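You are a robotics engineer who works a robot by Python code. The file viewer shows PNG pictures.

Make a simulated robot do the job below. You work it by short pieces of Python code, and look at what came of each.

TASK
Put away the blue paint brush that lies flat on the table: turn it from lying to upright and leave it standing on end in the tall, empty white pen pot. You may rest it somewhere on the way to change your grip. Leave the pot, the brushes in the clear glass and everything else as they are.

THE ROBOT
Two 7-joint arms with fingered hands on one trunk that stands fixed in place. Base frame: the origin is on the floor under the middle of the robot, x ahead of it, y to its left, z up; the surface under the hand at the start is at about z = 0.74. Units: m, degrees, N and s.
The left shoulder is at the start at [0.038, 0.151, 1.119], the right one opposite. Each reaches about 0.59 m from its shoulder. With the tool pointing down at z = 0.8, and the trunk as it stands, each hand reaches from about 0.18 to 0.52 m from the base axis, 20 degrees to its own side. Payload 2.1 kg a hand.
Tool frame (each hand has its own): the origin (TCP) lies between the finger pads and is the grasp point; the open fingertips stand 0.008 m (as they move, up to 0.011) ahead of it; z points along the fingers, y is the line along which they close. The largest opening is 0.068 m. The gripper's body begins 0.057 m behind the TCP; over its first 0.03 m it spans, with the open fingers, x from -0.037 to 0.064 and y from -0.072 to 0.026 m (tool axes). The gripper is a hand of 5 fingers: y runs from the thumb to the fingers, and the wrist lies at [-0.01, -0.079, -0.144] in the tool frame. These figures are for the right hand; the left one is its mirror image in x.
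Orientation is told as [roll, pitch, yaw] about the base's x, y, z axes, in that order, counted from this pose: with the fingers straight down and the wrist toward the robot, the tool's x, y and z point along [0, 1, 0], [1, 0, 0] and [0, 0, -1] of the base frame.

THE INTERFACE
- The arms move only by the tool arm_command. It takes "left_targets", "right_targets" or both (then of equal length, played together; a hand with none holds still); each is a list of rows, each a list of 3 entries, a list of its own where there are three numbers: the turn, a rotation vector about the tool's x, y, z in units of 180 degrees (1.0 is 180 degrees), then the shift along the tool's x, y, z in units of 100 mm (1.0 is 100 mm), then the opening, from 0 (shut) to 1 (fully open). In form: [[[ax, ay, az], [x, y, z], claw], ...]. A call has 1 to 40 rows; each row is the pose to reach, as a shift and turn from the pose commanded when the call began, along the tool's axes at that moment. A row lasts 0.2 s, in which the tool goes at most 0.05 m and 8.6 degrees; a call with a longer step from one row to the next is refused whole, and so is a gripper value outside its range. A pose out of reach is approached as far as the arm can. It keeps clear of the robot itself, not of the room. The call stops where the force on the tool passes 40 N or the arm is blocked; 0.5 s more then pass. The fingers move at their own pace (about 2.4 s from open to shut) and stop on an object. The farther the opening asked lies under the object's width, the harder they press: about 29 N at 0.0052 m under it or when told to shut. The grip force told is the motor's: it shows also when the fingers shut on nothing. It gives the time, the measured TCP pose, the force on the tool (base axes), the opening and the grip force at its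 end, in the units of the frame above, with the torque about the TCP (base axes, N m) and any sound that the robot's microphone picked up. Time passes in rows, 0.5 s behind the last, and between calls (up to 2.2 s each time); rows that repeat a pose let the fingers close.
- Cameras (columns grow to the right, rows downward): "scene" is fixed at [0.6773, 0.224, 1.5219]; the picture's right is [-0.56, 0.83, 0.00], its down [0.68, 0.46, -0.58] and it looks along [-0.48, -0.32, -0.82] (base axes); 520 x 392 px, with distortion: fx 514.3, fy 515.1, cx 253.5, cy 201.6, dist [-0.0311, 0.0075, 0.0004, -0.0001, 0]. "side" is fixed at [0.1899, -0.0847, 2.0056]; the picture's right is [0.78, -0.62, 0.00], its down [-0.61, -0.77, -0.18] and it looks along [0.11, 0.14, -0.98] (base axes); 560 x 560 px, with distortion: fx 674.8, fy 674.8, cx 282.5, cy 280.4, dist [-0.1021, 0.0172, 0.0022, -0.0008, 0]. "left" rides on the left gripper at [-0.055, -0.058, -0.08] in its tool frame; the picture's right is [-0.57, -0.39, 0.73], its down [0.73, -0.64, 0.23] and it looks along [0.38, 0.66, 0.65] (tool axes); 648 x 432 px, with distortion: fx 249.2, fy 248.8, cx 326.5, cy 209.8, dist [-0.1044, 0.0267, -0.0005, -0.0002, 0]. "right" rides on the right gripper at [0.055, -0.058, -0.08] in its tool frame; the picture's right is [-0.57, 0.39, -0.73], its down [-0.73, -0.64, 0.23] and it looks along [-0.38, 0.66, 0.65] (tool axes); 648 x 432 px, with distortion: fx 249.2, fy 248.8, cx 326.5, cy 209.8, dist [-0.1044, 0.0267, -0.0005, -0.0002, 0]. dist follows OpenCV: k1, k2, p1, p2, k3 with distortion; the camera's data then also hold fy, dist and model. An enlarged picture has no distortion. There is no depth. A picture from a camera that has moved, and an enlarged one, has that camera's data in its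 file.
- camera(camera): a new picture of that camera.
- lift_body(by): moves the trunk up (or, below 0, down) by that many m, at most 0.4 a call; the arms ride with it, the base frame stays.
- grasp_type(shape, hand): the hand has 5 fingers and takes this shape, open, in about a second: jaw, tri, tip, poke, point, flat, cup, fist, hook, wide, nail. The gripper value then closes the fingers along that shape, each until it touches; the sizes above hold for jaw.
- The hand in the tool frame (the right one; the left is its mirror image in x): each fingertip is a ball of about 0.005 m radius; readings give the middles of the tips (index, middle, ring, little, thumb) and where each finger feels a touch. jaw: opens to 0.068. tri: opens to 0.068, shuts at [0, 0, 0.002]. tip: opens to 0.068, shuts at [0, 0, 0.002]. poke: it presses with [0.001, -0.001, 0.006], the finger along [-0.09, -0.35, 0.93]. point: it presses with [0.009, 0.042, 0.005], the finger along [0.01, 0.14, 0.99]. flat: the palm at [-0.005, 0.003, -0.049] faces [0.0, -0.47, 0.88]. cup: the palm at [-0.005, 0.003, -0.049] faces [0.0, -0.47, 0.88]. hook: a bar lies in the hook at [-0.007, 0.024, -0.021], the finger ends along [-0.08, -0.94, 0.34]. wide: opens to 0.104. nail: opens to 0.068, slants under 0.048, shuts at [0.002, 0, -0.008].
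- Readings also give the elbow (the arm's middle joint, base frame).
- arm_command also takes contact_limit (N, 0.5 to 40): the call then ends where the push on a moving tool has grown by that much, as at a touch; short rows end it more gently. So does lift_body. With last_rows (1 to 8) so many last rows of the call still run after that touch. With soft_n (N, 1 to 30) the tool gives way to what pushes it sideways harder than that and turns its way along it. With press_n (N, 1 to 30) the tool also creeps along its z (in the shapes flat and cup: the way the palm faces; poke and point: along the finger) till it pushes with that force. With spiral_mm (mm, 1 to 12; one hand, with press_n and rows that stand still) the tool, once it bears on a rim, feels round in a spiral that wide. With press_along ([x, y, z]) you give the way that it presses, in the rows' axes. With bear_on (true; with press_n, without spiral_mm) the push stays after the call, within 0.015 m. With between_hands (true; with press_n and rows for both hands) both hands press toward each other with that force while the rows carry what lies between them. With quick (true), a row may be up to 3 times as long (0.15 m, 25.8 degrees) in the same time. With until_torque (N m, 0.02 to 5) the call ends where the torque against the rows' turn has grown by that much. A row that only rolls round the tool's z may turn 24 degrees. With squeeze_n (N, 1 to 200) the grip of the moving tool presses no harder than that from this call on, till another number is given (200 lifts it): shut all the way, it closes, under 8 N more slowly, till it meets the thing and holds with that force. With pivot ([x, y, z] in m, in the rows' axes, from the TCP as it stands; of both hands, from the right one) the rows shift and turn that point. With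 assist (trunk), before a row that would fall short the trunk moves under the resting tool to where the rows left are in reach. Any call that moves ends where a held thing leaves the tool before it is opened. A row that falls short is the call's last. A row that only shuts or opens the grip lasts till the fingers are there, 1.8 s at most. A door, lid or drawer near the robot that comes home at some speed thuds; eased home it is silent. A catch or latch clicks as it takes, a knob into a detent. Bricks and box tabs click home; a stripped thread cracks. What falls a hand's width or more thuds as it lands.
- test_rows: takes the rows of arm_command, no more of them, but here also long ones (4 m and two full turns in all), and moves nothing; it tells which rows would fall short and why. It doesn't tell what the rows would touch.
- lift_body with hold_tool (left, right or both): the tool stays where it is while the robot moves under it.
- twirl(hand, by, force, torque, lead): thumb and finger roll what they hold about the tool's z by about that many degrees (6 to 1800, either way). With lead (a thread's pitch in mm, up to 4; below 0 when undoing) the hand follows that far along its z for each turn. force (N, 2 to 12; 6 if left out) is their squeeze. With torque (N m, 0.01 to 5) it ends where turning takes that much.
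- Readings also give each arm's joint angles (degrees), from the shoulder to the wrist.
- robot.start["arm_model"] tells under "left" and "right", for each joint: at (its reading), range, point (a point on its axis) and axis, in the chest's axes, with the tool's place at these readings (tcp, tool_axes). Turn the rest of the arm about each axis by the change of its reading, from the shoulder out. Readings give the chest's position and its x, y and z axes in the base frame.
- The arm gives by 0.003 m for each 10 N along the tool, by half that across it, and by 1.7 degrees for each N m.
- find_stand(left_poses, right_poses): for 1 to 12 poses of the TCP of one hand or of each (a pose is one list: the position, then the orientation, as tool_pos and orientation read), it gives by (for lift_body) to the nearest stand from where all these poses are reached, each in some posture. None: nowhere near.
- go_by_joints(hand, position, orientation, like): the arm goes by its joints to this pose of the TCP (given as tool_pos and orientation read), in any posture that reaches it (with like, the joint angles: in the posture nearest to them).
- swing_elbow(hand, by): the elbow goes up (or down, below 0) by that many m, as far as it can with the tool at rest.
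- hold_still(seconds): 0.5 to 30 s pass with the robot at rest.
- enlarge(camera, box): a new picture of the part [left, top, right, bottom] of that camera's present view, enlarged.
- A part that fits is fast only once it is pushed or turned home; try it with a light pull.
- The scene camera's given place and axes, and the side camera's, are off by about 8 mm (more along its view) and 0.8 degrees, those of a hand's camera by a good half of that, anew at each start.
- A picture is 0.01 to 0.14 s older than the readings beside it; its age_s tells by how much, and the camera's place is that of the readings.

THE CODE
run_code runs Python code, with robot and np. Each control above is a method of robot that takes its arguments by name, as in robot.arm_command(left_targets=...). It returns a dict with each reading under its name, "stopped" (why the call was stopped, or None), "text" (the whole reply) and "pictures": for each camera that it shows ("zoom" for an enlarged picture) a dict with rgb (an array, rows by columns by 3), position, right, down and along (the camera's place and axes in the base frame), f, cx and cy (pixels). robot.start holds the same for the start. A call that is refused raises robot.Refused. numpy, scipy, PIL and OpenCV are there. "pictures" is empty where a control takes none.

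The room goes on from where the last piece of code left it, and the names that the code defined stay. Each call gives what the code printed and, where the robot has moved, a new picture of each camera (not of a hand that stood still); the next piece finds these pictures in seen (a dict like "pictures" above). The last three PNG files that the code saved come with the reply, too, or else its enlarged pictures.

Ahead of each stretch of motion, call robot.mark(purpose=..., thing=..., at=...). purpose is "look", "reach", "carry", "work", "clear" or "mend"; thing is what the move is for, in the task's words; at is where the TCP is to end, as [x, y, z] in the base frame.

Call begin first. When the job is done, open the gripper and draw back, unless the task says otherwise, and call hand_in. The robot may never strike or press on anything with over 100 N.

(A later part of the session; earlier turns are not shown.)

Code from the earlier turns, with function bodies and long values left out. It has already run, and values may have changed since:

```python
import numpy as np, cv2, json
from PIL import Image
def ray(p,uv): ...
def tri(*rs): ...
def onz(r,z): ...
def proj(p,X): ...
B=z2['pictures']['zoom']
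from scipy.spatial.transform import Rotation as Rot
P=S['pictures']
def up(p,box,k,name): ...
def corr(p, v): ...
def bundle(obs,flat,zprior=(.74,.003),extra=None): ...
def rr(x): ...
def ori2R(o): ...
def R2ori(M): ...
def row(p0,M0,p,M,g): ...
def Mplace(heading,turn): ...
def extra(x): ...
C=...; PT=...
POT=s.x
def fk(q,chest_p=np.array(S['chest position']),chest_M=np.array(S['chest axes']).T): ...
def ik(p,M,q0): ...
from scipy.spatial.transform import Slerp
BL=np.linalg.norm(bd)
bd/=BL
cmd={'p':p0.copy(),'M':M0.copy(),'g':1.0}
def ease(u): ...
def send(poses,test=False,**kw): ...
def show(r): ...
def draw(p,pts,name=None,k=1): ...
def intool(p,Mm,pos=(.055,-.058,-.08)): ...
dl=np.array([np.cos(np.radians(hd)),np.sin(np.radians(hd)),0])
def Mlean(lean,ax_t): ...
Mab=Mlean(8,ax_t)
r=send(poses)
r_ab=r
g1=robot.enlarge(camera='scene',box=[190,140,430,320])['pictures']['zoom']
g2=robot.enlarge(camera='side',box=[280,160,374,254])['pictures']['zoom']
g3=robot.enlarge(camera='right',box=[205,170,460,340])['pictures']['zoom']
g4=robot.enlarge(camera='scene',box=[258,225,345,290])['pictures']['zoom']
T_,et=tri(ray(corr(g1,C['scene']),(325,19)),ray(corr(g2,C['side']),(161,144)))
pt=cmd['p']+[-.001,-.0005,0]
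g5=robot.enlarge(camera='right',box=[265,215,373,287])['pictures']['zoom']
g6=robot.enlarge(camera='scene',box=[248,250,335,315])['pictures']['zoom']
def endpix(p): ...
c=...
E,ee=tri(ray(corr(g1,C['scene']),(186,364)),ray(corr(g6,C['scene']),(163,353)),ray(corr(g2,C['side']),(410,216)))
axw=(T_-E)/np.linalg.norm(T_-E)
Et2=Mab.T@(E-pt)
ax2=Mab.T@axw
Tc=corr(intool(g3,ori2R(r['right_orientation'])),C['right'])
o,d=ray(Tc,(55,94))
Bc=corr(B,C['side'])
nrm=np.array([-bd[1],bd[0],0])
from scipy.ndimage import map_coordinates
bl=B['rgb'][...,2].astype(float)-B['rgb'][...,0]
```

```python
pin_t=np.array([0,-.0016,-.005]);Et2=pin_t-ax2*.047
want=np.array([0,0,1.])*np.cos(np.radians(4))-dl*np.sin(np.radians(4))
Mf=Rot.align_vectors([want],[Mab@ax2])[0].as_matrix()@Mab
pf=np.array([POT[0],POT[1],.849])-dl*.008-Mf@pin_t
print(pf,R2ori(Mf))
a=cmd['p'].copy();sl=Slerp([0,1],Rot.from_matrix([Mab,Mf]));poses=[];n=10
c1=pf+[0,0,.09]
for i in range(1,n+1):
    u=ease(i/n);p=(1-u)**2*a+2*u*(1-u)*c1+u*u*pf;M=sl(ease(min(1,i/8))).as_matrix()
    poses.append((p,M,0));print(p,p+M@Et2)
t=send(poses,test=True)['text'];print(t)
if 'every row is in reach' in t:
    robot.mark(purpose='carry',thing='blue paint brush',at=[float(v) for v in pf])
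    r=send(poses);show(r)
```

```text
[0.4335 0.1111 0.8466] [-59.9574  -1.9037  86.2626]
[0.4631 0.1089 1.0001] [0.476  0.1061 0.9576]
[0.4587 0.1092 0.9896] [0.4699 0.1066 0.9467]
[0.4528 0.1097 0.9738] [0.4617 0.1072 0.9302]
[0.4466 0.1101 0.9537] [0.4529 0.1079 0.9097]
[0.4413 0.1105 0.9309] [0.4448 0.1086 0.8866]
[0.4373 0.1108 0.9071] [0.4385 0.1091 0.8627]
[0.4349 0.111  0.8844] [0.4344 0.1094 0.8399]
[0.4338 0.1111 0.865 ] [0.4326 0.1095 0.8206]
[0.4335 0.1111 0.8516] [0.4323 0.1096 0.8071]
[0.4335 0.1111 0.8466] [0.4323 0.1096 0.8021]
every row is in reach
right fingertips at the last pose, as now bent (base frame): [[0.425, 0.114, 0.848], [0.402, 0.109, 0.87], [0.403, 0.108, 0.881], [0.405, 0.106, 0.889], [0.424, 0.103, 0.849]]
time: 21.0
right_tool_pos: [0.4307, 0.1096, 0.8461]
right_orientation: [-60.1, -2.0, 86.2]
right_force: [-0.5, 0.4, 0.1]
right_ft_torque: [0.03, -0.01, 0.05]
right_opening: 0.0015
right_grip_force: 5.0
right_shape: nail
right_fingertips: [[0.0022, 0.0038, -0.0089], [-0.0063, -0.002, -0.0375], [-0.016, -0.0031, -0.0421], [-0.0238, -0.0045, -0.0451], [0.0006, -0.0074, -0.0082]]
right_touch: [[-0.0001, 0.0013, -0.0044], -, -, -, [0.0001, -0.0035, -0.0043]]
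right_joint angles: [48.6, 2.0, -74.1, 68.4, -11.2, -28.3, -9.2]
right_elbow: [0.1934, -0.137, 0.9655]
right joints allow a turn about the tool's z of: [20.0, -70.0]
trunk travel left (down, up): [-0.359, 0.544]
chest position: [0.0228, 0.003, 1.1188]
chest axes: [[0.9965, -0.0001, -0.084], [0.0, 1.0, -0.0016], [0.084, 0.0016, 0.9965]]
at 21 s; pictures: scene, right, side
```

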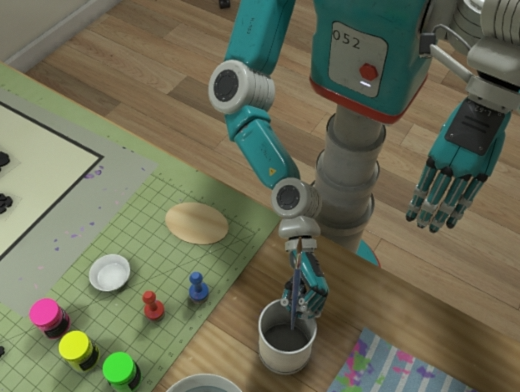

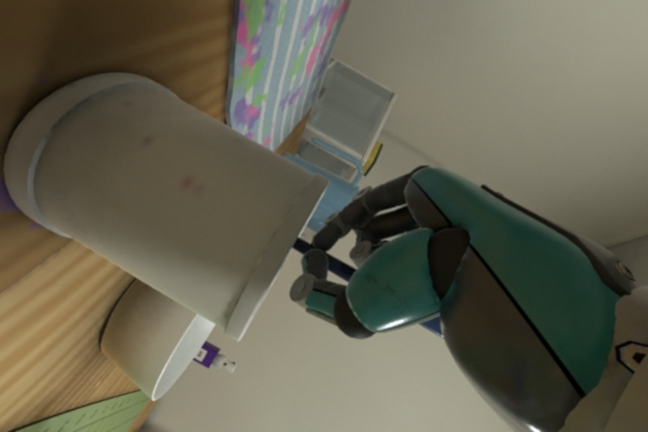

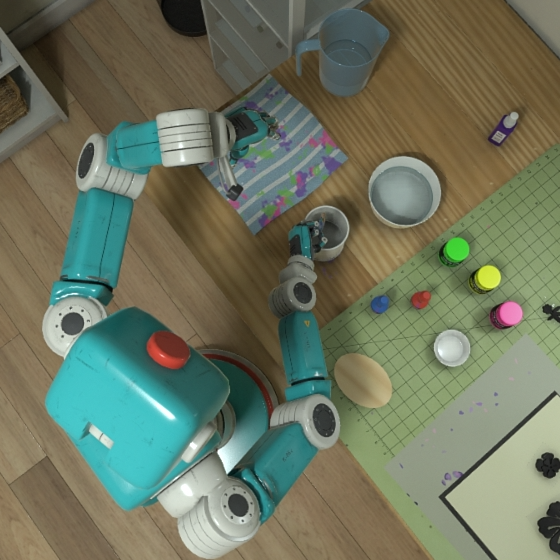

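```python
h1=robot.enlarge(camera='scene',box=[200,228,390,372])['pictures']['zoom']
h2=robot.enlarge(camera='side',box=[275,190,369,284])['pictures']['zoom']
h3=robot.enlarge(camera='right',box=[205,170,460,340])['pictures']['zoom']
Image.fromarray(h1['rgb']).resize((1040,784),Image.BICUBIC).save('a.png');Image.fromarray(h2['rgb']).save('b.png');Image.fromarray(h3['rgb']).save('c.png')
```

```text
at 21 s; pictures: a.png, b.png, c.png
```

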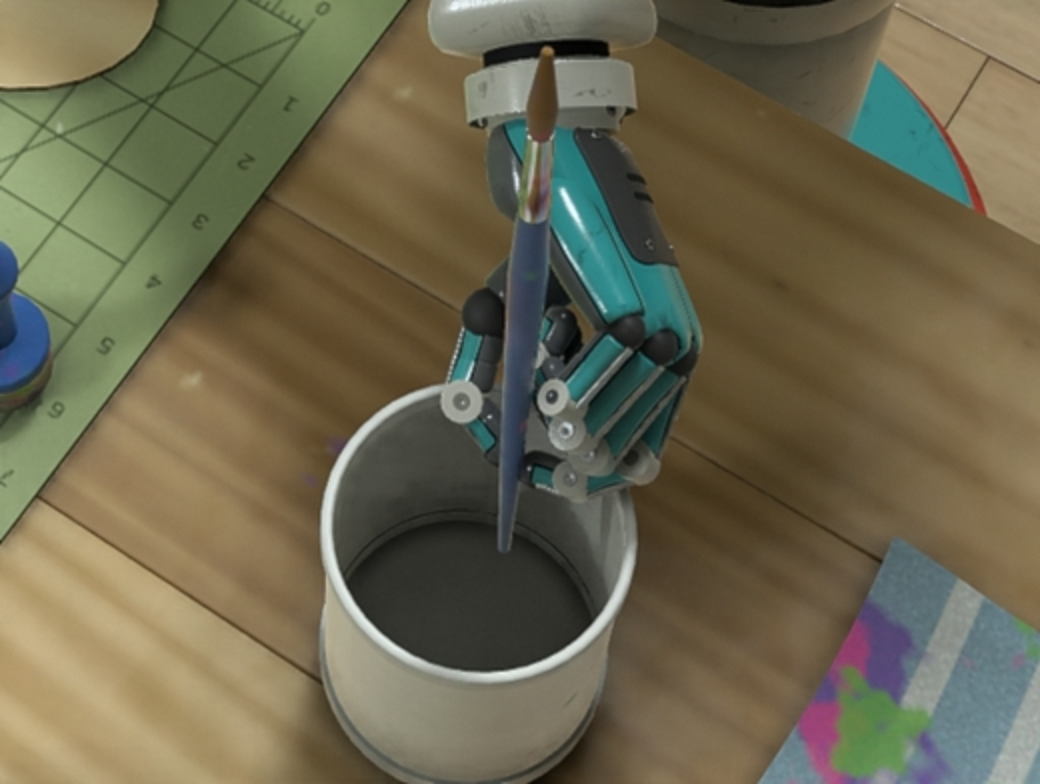

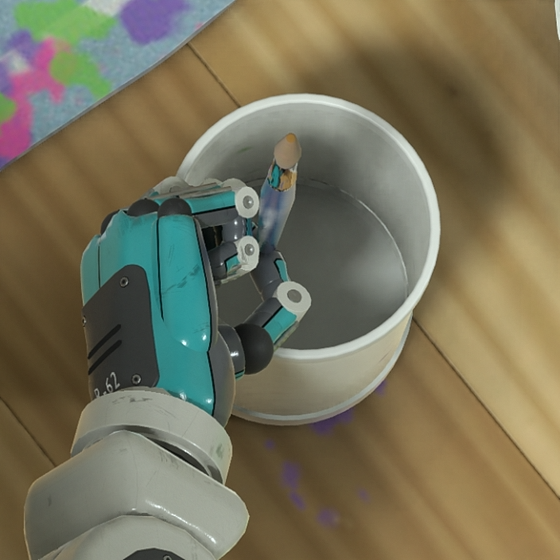

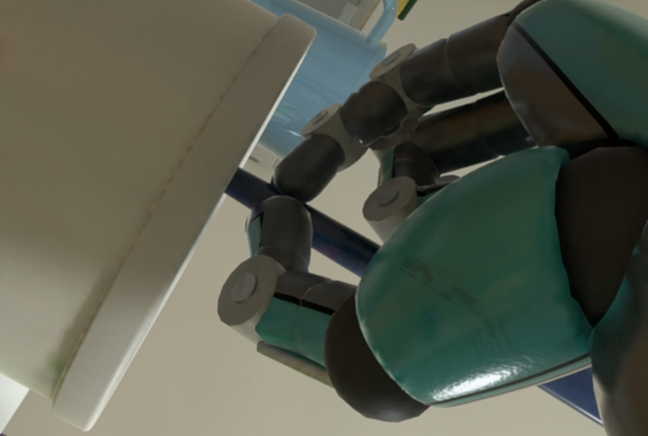

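```python
T_,et=tri(ray(corr(h1,C['scene']),(548/2,49/2)),ray(corr(h2,C['side']),(291,138)))
o,d=ray(corr(h1,C['scene']),(504/2,548/2))
ts=np.linspace(.7,.9,2001);X=o+ts[:,None]*d;E=X[np.argmin(abs(np.linalg.norm(X-T_,axis=1)-BL))]
axw=(T_-E)/BL;print(T_,et,E,axw,np.degrees(np.arccos(min(1,axw[2]))),'lands',E-axw*(E[2]-.745)/axw[2])
print('thumb joint',tri(ray(corr(h1,C['scene']),(461/2,401/2)),ray(corr(h2,C['side']),(294,297))))
print('little pip',tri(ray(corr(h1,C['scene']),(552/2,396/2)),ray(corr(h2,C['side']),(249,203))))
Tc=corr(intool(h3,ori2R(r['right_orientation'])),C['right'])
W=dict(Tc);W['position']=pf+Mf@Tc['position']
for k in ('right','down','along'):W[k]=Mf@Tc[k]
print(W['position'])
for n_,uv,dist in [('rimL',(316,35),.11),('rimR',(88,430),.11),('rimnear',(212,215),.078),('thumbjoint',(220,305),.097),('indextip',(273,170),.11),('indexDIP',(301,132),.113),('thumbMCP',(325,340),.08)]:
    o,d=ray(W,uv);print(n_,o+d*dist)
```

```text
[0.408  0.0977 1.0263] [0.0009782315401569374, 0.0009782315401569283] [0.4252 0.1132 0.8015] [-0.0764 -0.0686  0.9949] 5.805797253310716 lands [0.4296 0.1171 0.745 ]
thumb joint (array([0.4172, 0.0912, 0.8558]), [0.000418620272978109, 0.00041862027297815806])
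little pip (array([0.4174, 0.1156, 0.8899]), [0.000711424011222051, 0.0007114240112220351])
[0.3328 0.0599 0.839 ]
rimL [0.4124 0.1359 0.8375]
rimR [0.4425 0.0685 0.8374]
rimnear [0.404  0.0918 0.8378]
thumbjoint [0.4251 0.0892 0.8454]
indextip [0.4275 0.1157 0.8429]
indexDIP [0.4253 0.1246 0.844 ]
thumbMCP [0.4062 0.0857 0.8577]
at 21 s; pictures: none, as the robot has not moved
```

```python
robot.mark(purpose='carry',thing='blue paint brush',at=[float(v) for v in pf])
r=send([(pf,Mf,.0048/.068)]*4);show(r)
i1=robot.enlarge(camera='scene',box=[200,228,390,372])['pictures']['zoom']
i2=robot.enlarge(camera='side',box=[275,190,369,284])['pictures']['zoom']
i3=robot.enlarge(camera='right',box=[205,170,460,340])['pictures']['zoom']
```

```text
time: 22.3
right_tool_pos: [0.4306, 0.1095, 0.846]
right_orientation: [-60.1, -2.0, 86.2]
right_force: [-0.8, -0.1, 0.2]
right_mean force: [0.0, 0.23, 0.31]
right_ft_torque: [0.01, 0.02, -0.01]
right_opening: 0.0054
right_grip_force: 0.0
right_shape: nail
right_fingertips: [[0.002, 0.0072, -0.008], [-0.0059, -0.0023, -0.0332], [-0.0161, -0.0051, -0.0378], [-0.0239, -0.0047, -0.0412], [0.0031, -0.0086, -0.0078]]
right_joint angles: [48.6, 2.0, -74.1, 68.4, -11.2, -28.4, -9.2]
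right_elbow: [0.1934, -0.137, 0.9655]
right joints allow a turn about the tool's z of: [20.0, -70.0]
trunk travel left (down, up): [-0.359, 0.544]
chest position: [0.0228, 0.003, 1.1188]
chest axes: [[0.9965, -0.0001, -0.084], [0.0, 1.0, -0.0016], [0.084, 0.0016, 0.9965]]
at 22 s; pictures: scene, right, side, 060_zoom.png, 061_zoom.png, 062_zoom.png
```

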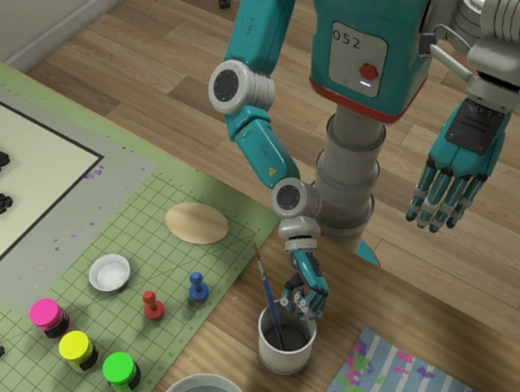

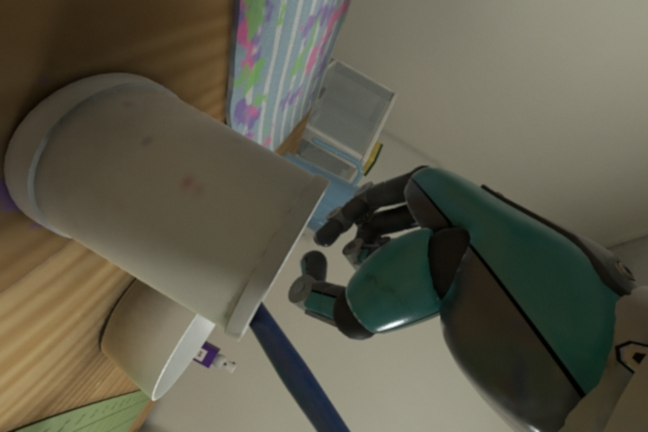

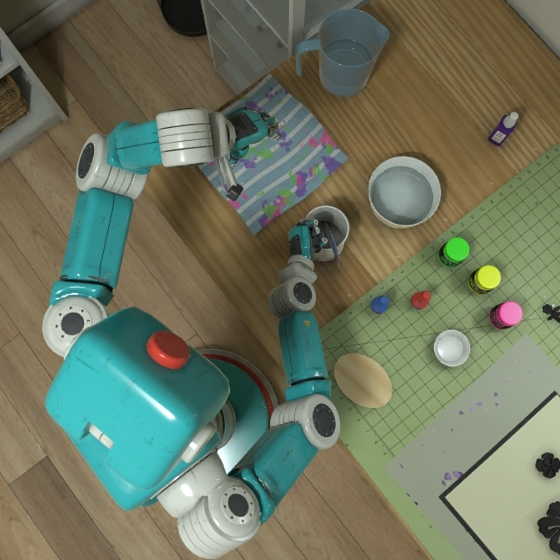

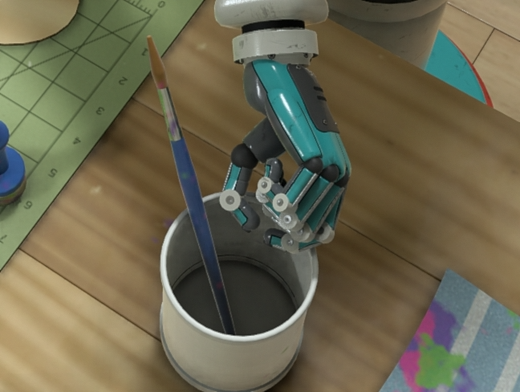

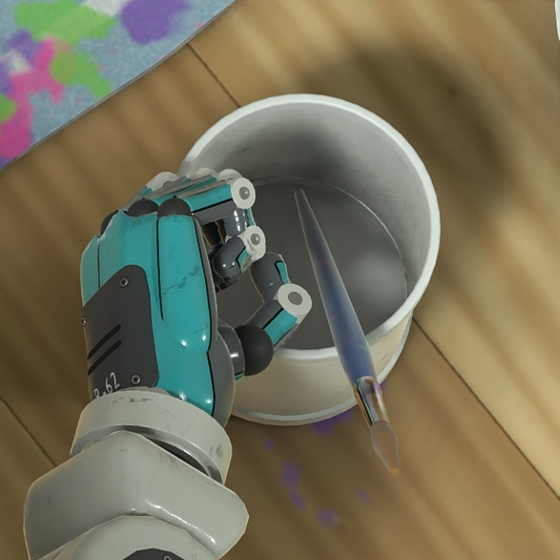

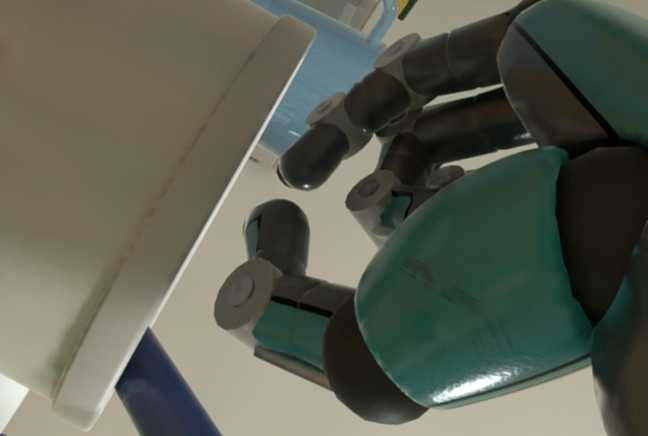

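```python
T_,et=tri(ray(corr(i1,C['scene']),(149,37)),ray(corr(i2,C['side']),(395,473)))
o,d=ray(corr(i2,C['side']),(298,191))
ts=np.linspace(1.2,1.4,2001);X=o+ts[:,None]*d;E=X[np.argmin(abs(np.linalg.norm(X-T_,axis=1)-BL))]
axw=(T_-E)/BL;print(T_,et,E,axw,np.degrees(np.arccos(axw[2])),np.linalg.norm(E[:2]-POT[:2]))
a=cmd['p'].copy();pe=np.array([.325,.118,.90]);c1=a+[-.035,.004,.04];n=12
poses=[]
for i in range(1,n+1):
    u=ease(i/n);poses.append(((1-u)**2*a+2*u*(1-u)*c1+u*u*pe,Mf,cmd['g']+(1-cmd['g'])*np.clip((i-2)/8,0,1)))
print(send(poses,test=True)['text'])
```

```text
[0.3938 0.025  0.9269] [0.0006471844225643708, 0.0006471844225644237] [0.463  0.1352 0.7422] [-0.3064 -0.4879  0.8173] 35.18812659498623 0.03668072240265163
every row is in reach
right fingertips at the last pose, as now bent (base frame): [[0.316, 0.124, 0.902], [0.299, 0.116, 0.92], [0.299, 0.112, 0.931], [0.299, 0.112, 0.94], [0.315, 0.109, 0.901]]
at 22 s; pictures: scene, side
```

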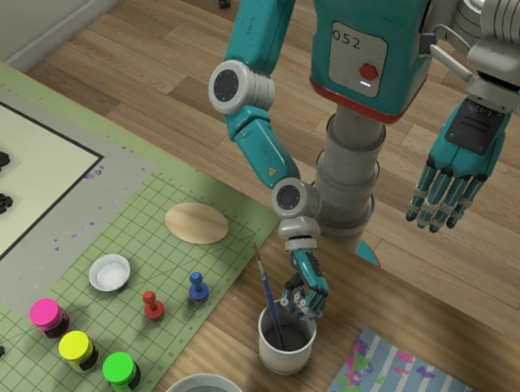

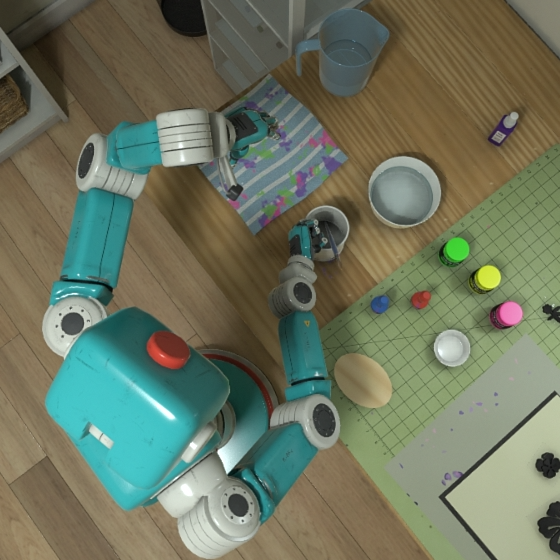

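```python
pe2=np.array([.315,.12,.915]);poses2=[]
for i in range(1,n+1):
    u=ease(i/n);poses2.append(((1-u)**2*a+2*u*(1-u)*c1+u*u*pe2,Mf,cmd['g']+(1-cmd['g'])*np.clip((i-2)/8,0,1)))
if 'every row is in reach' in send(poses2,test=True)['text']: poses,pe=poses2,pe2
robot.mark(purpose='clear',thing='blue paint brush',at=[float(v) for v in pe])
r=send(poses);show(r)
j1=robot.enlarge(camera='scene',box=[200,228,390,372])['pictures']['zoom']
j2=robot.enlarge(camera='side',box=[275,190,369,284])['pictures']['zoom']
cs=robot.camera(camera='side')['pictures']['side']
Image.fromarray(j1['rgb']).save('a.png');Image.fromarray(j2['rgb']).save('b.png')
Image.fromarray(np.clip(np.abs(cs['rgb'].astype(int)-P['side']['rgb'])*3,0,255).astype(np.uint8)).save('c.png')
```

```text
time: 25.1
right_tool_pos: [0.3145, 0.1193, 0.9142]
right_orientation: [-60.1, -2.0, 86.1]
right_force: [-0.9, -0.2, 0.2]
right_ft_torque: [-0.01, 0.0, 0.0]
right_opening: 0.0674
right_grip_force: 0.1
right_shape: nail
right_fingertips: [[0.0002, 0.0384, 0.0005], [-0.0061, -0.002, -0.0316], [-0.0166, -0.0051, -0.0368], [-0.0239, -0.0047, -0.0412], [0.0, -0.0383, -0.0013]]
right_joint angles: [42.5, 7.4, -79.8, 113.1, -14.1, -66.8, -12.1]
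right_elbow: [0.1775, -0.1558, 0.9479]
right joints allow a turn about the tool's z of: [50.0, -110.0]
trunk travel left (down, up): [-0.359, 0.544]
chest position: [0.0223, 0.0029, 1.1191]
chest axes: [[0.9965, -0.0001, -0.0834], [0.0, 1.0, -0.0015], [0.0834, 0.0015, 0.9965]]
at 25 s; pictures: scene, right, side, a.png, b.png, c.png
```

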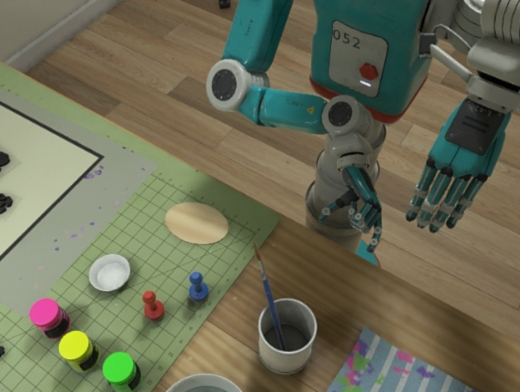

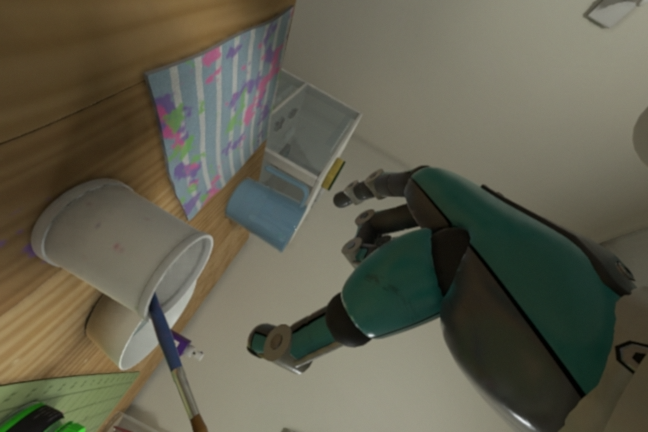

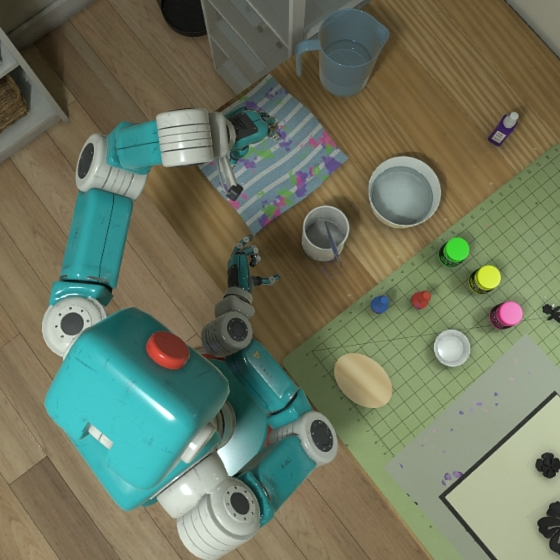

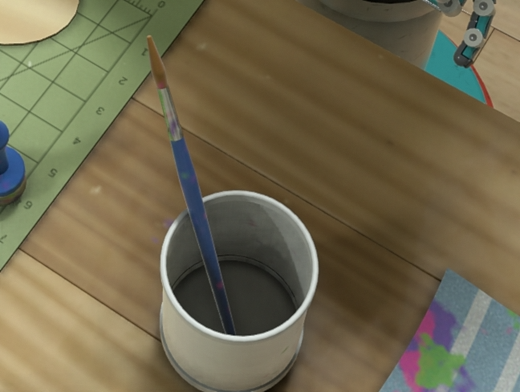

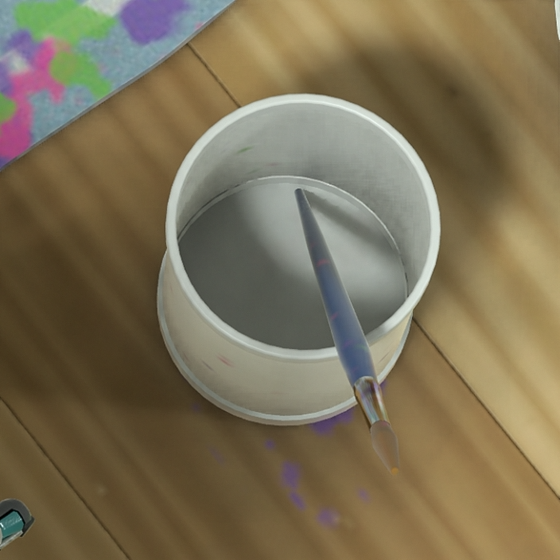

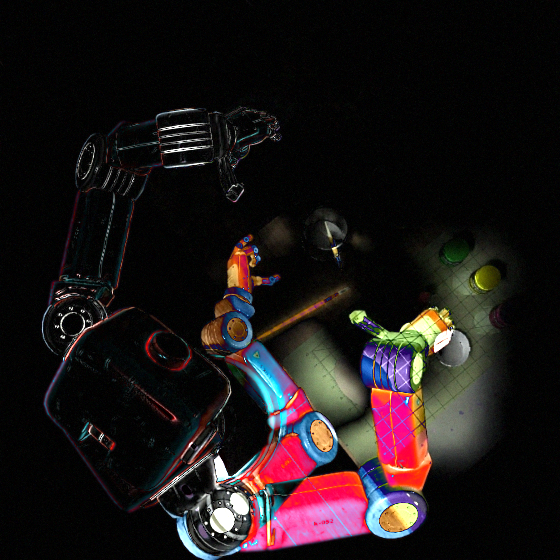

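Request:
hand_in()

```text
Handed in.
```

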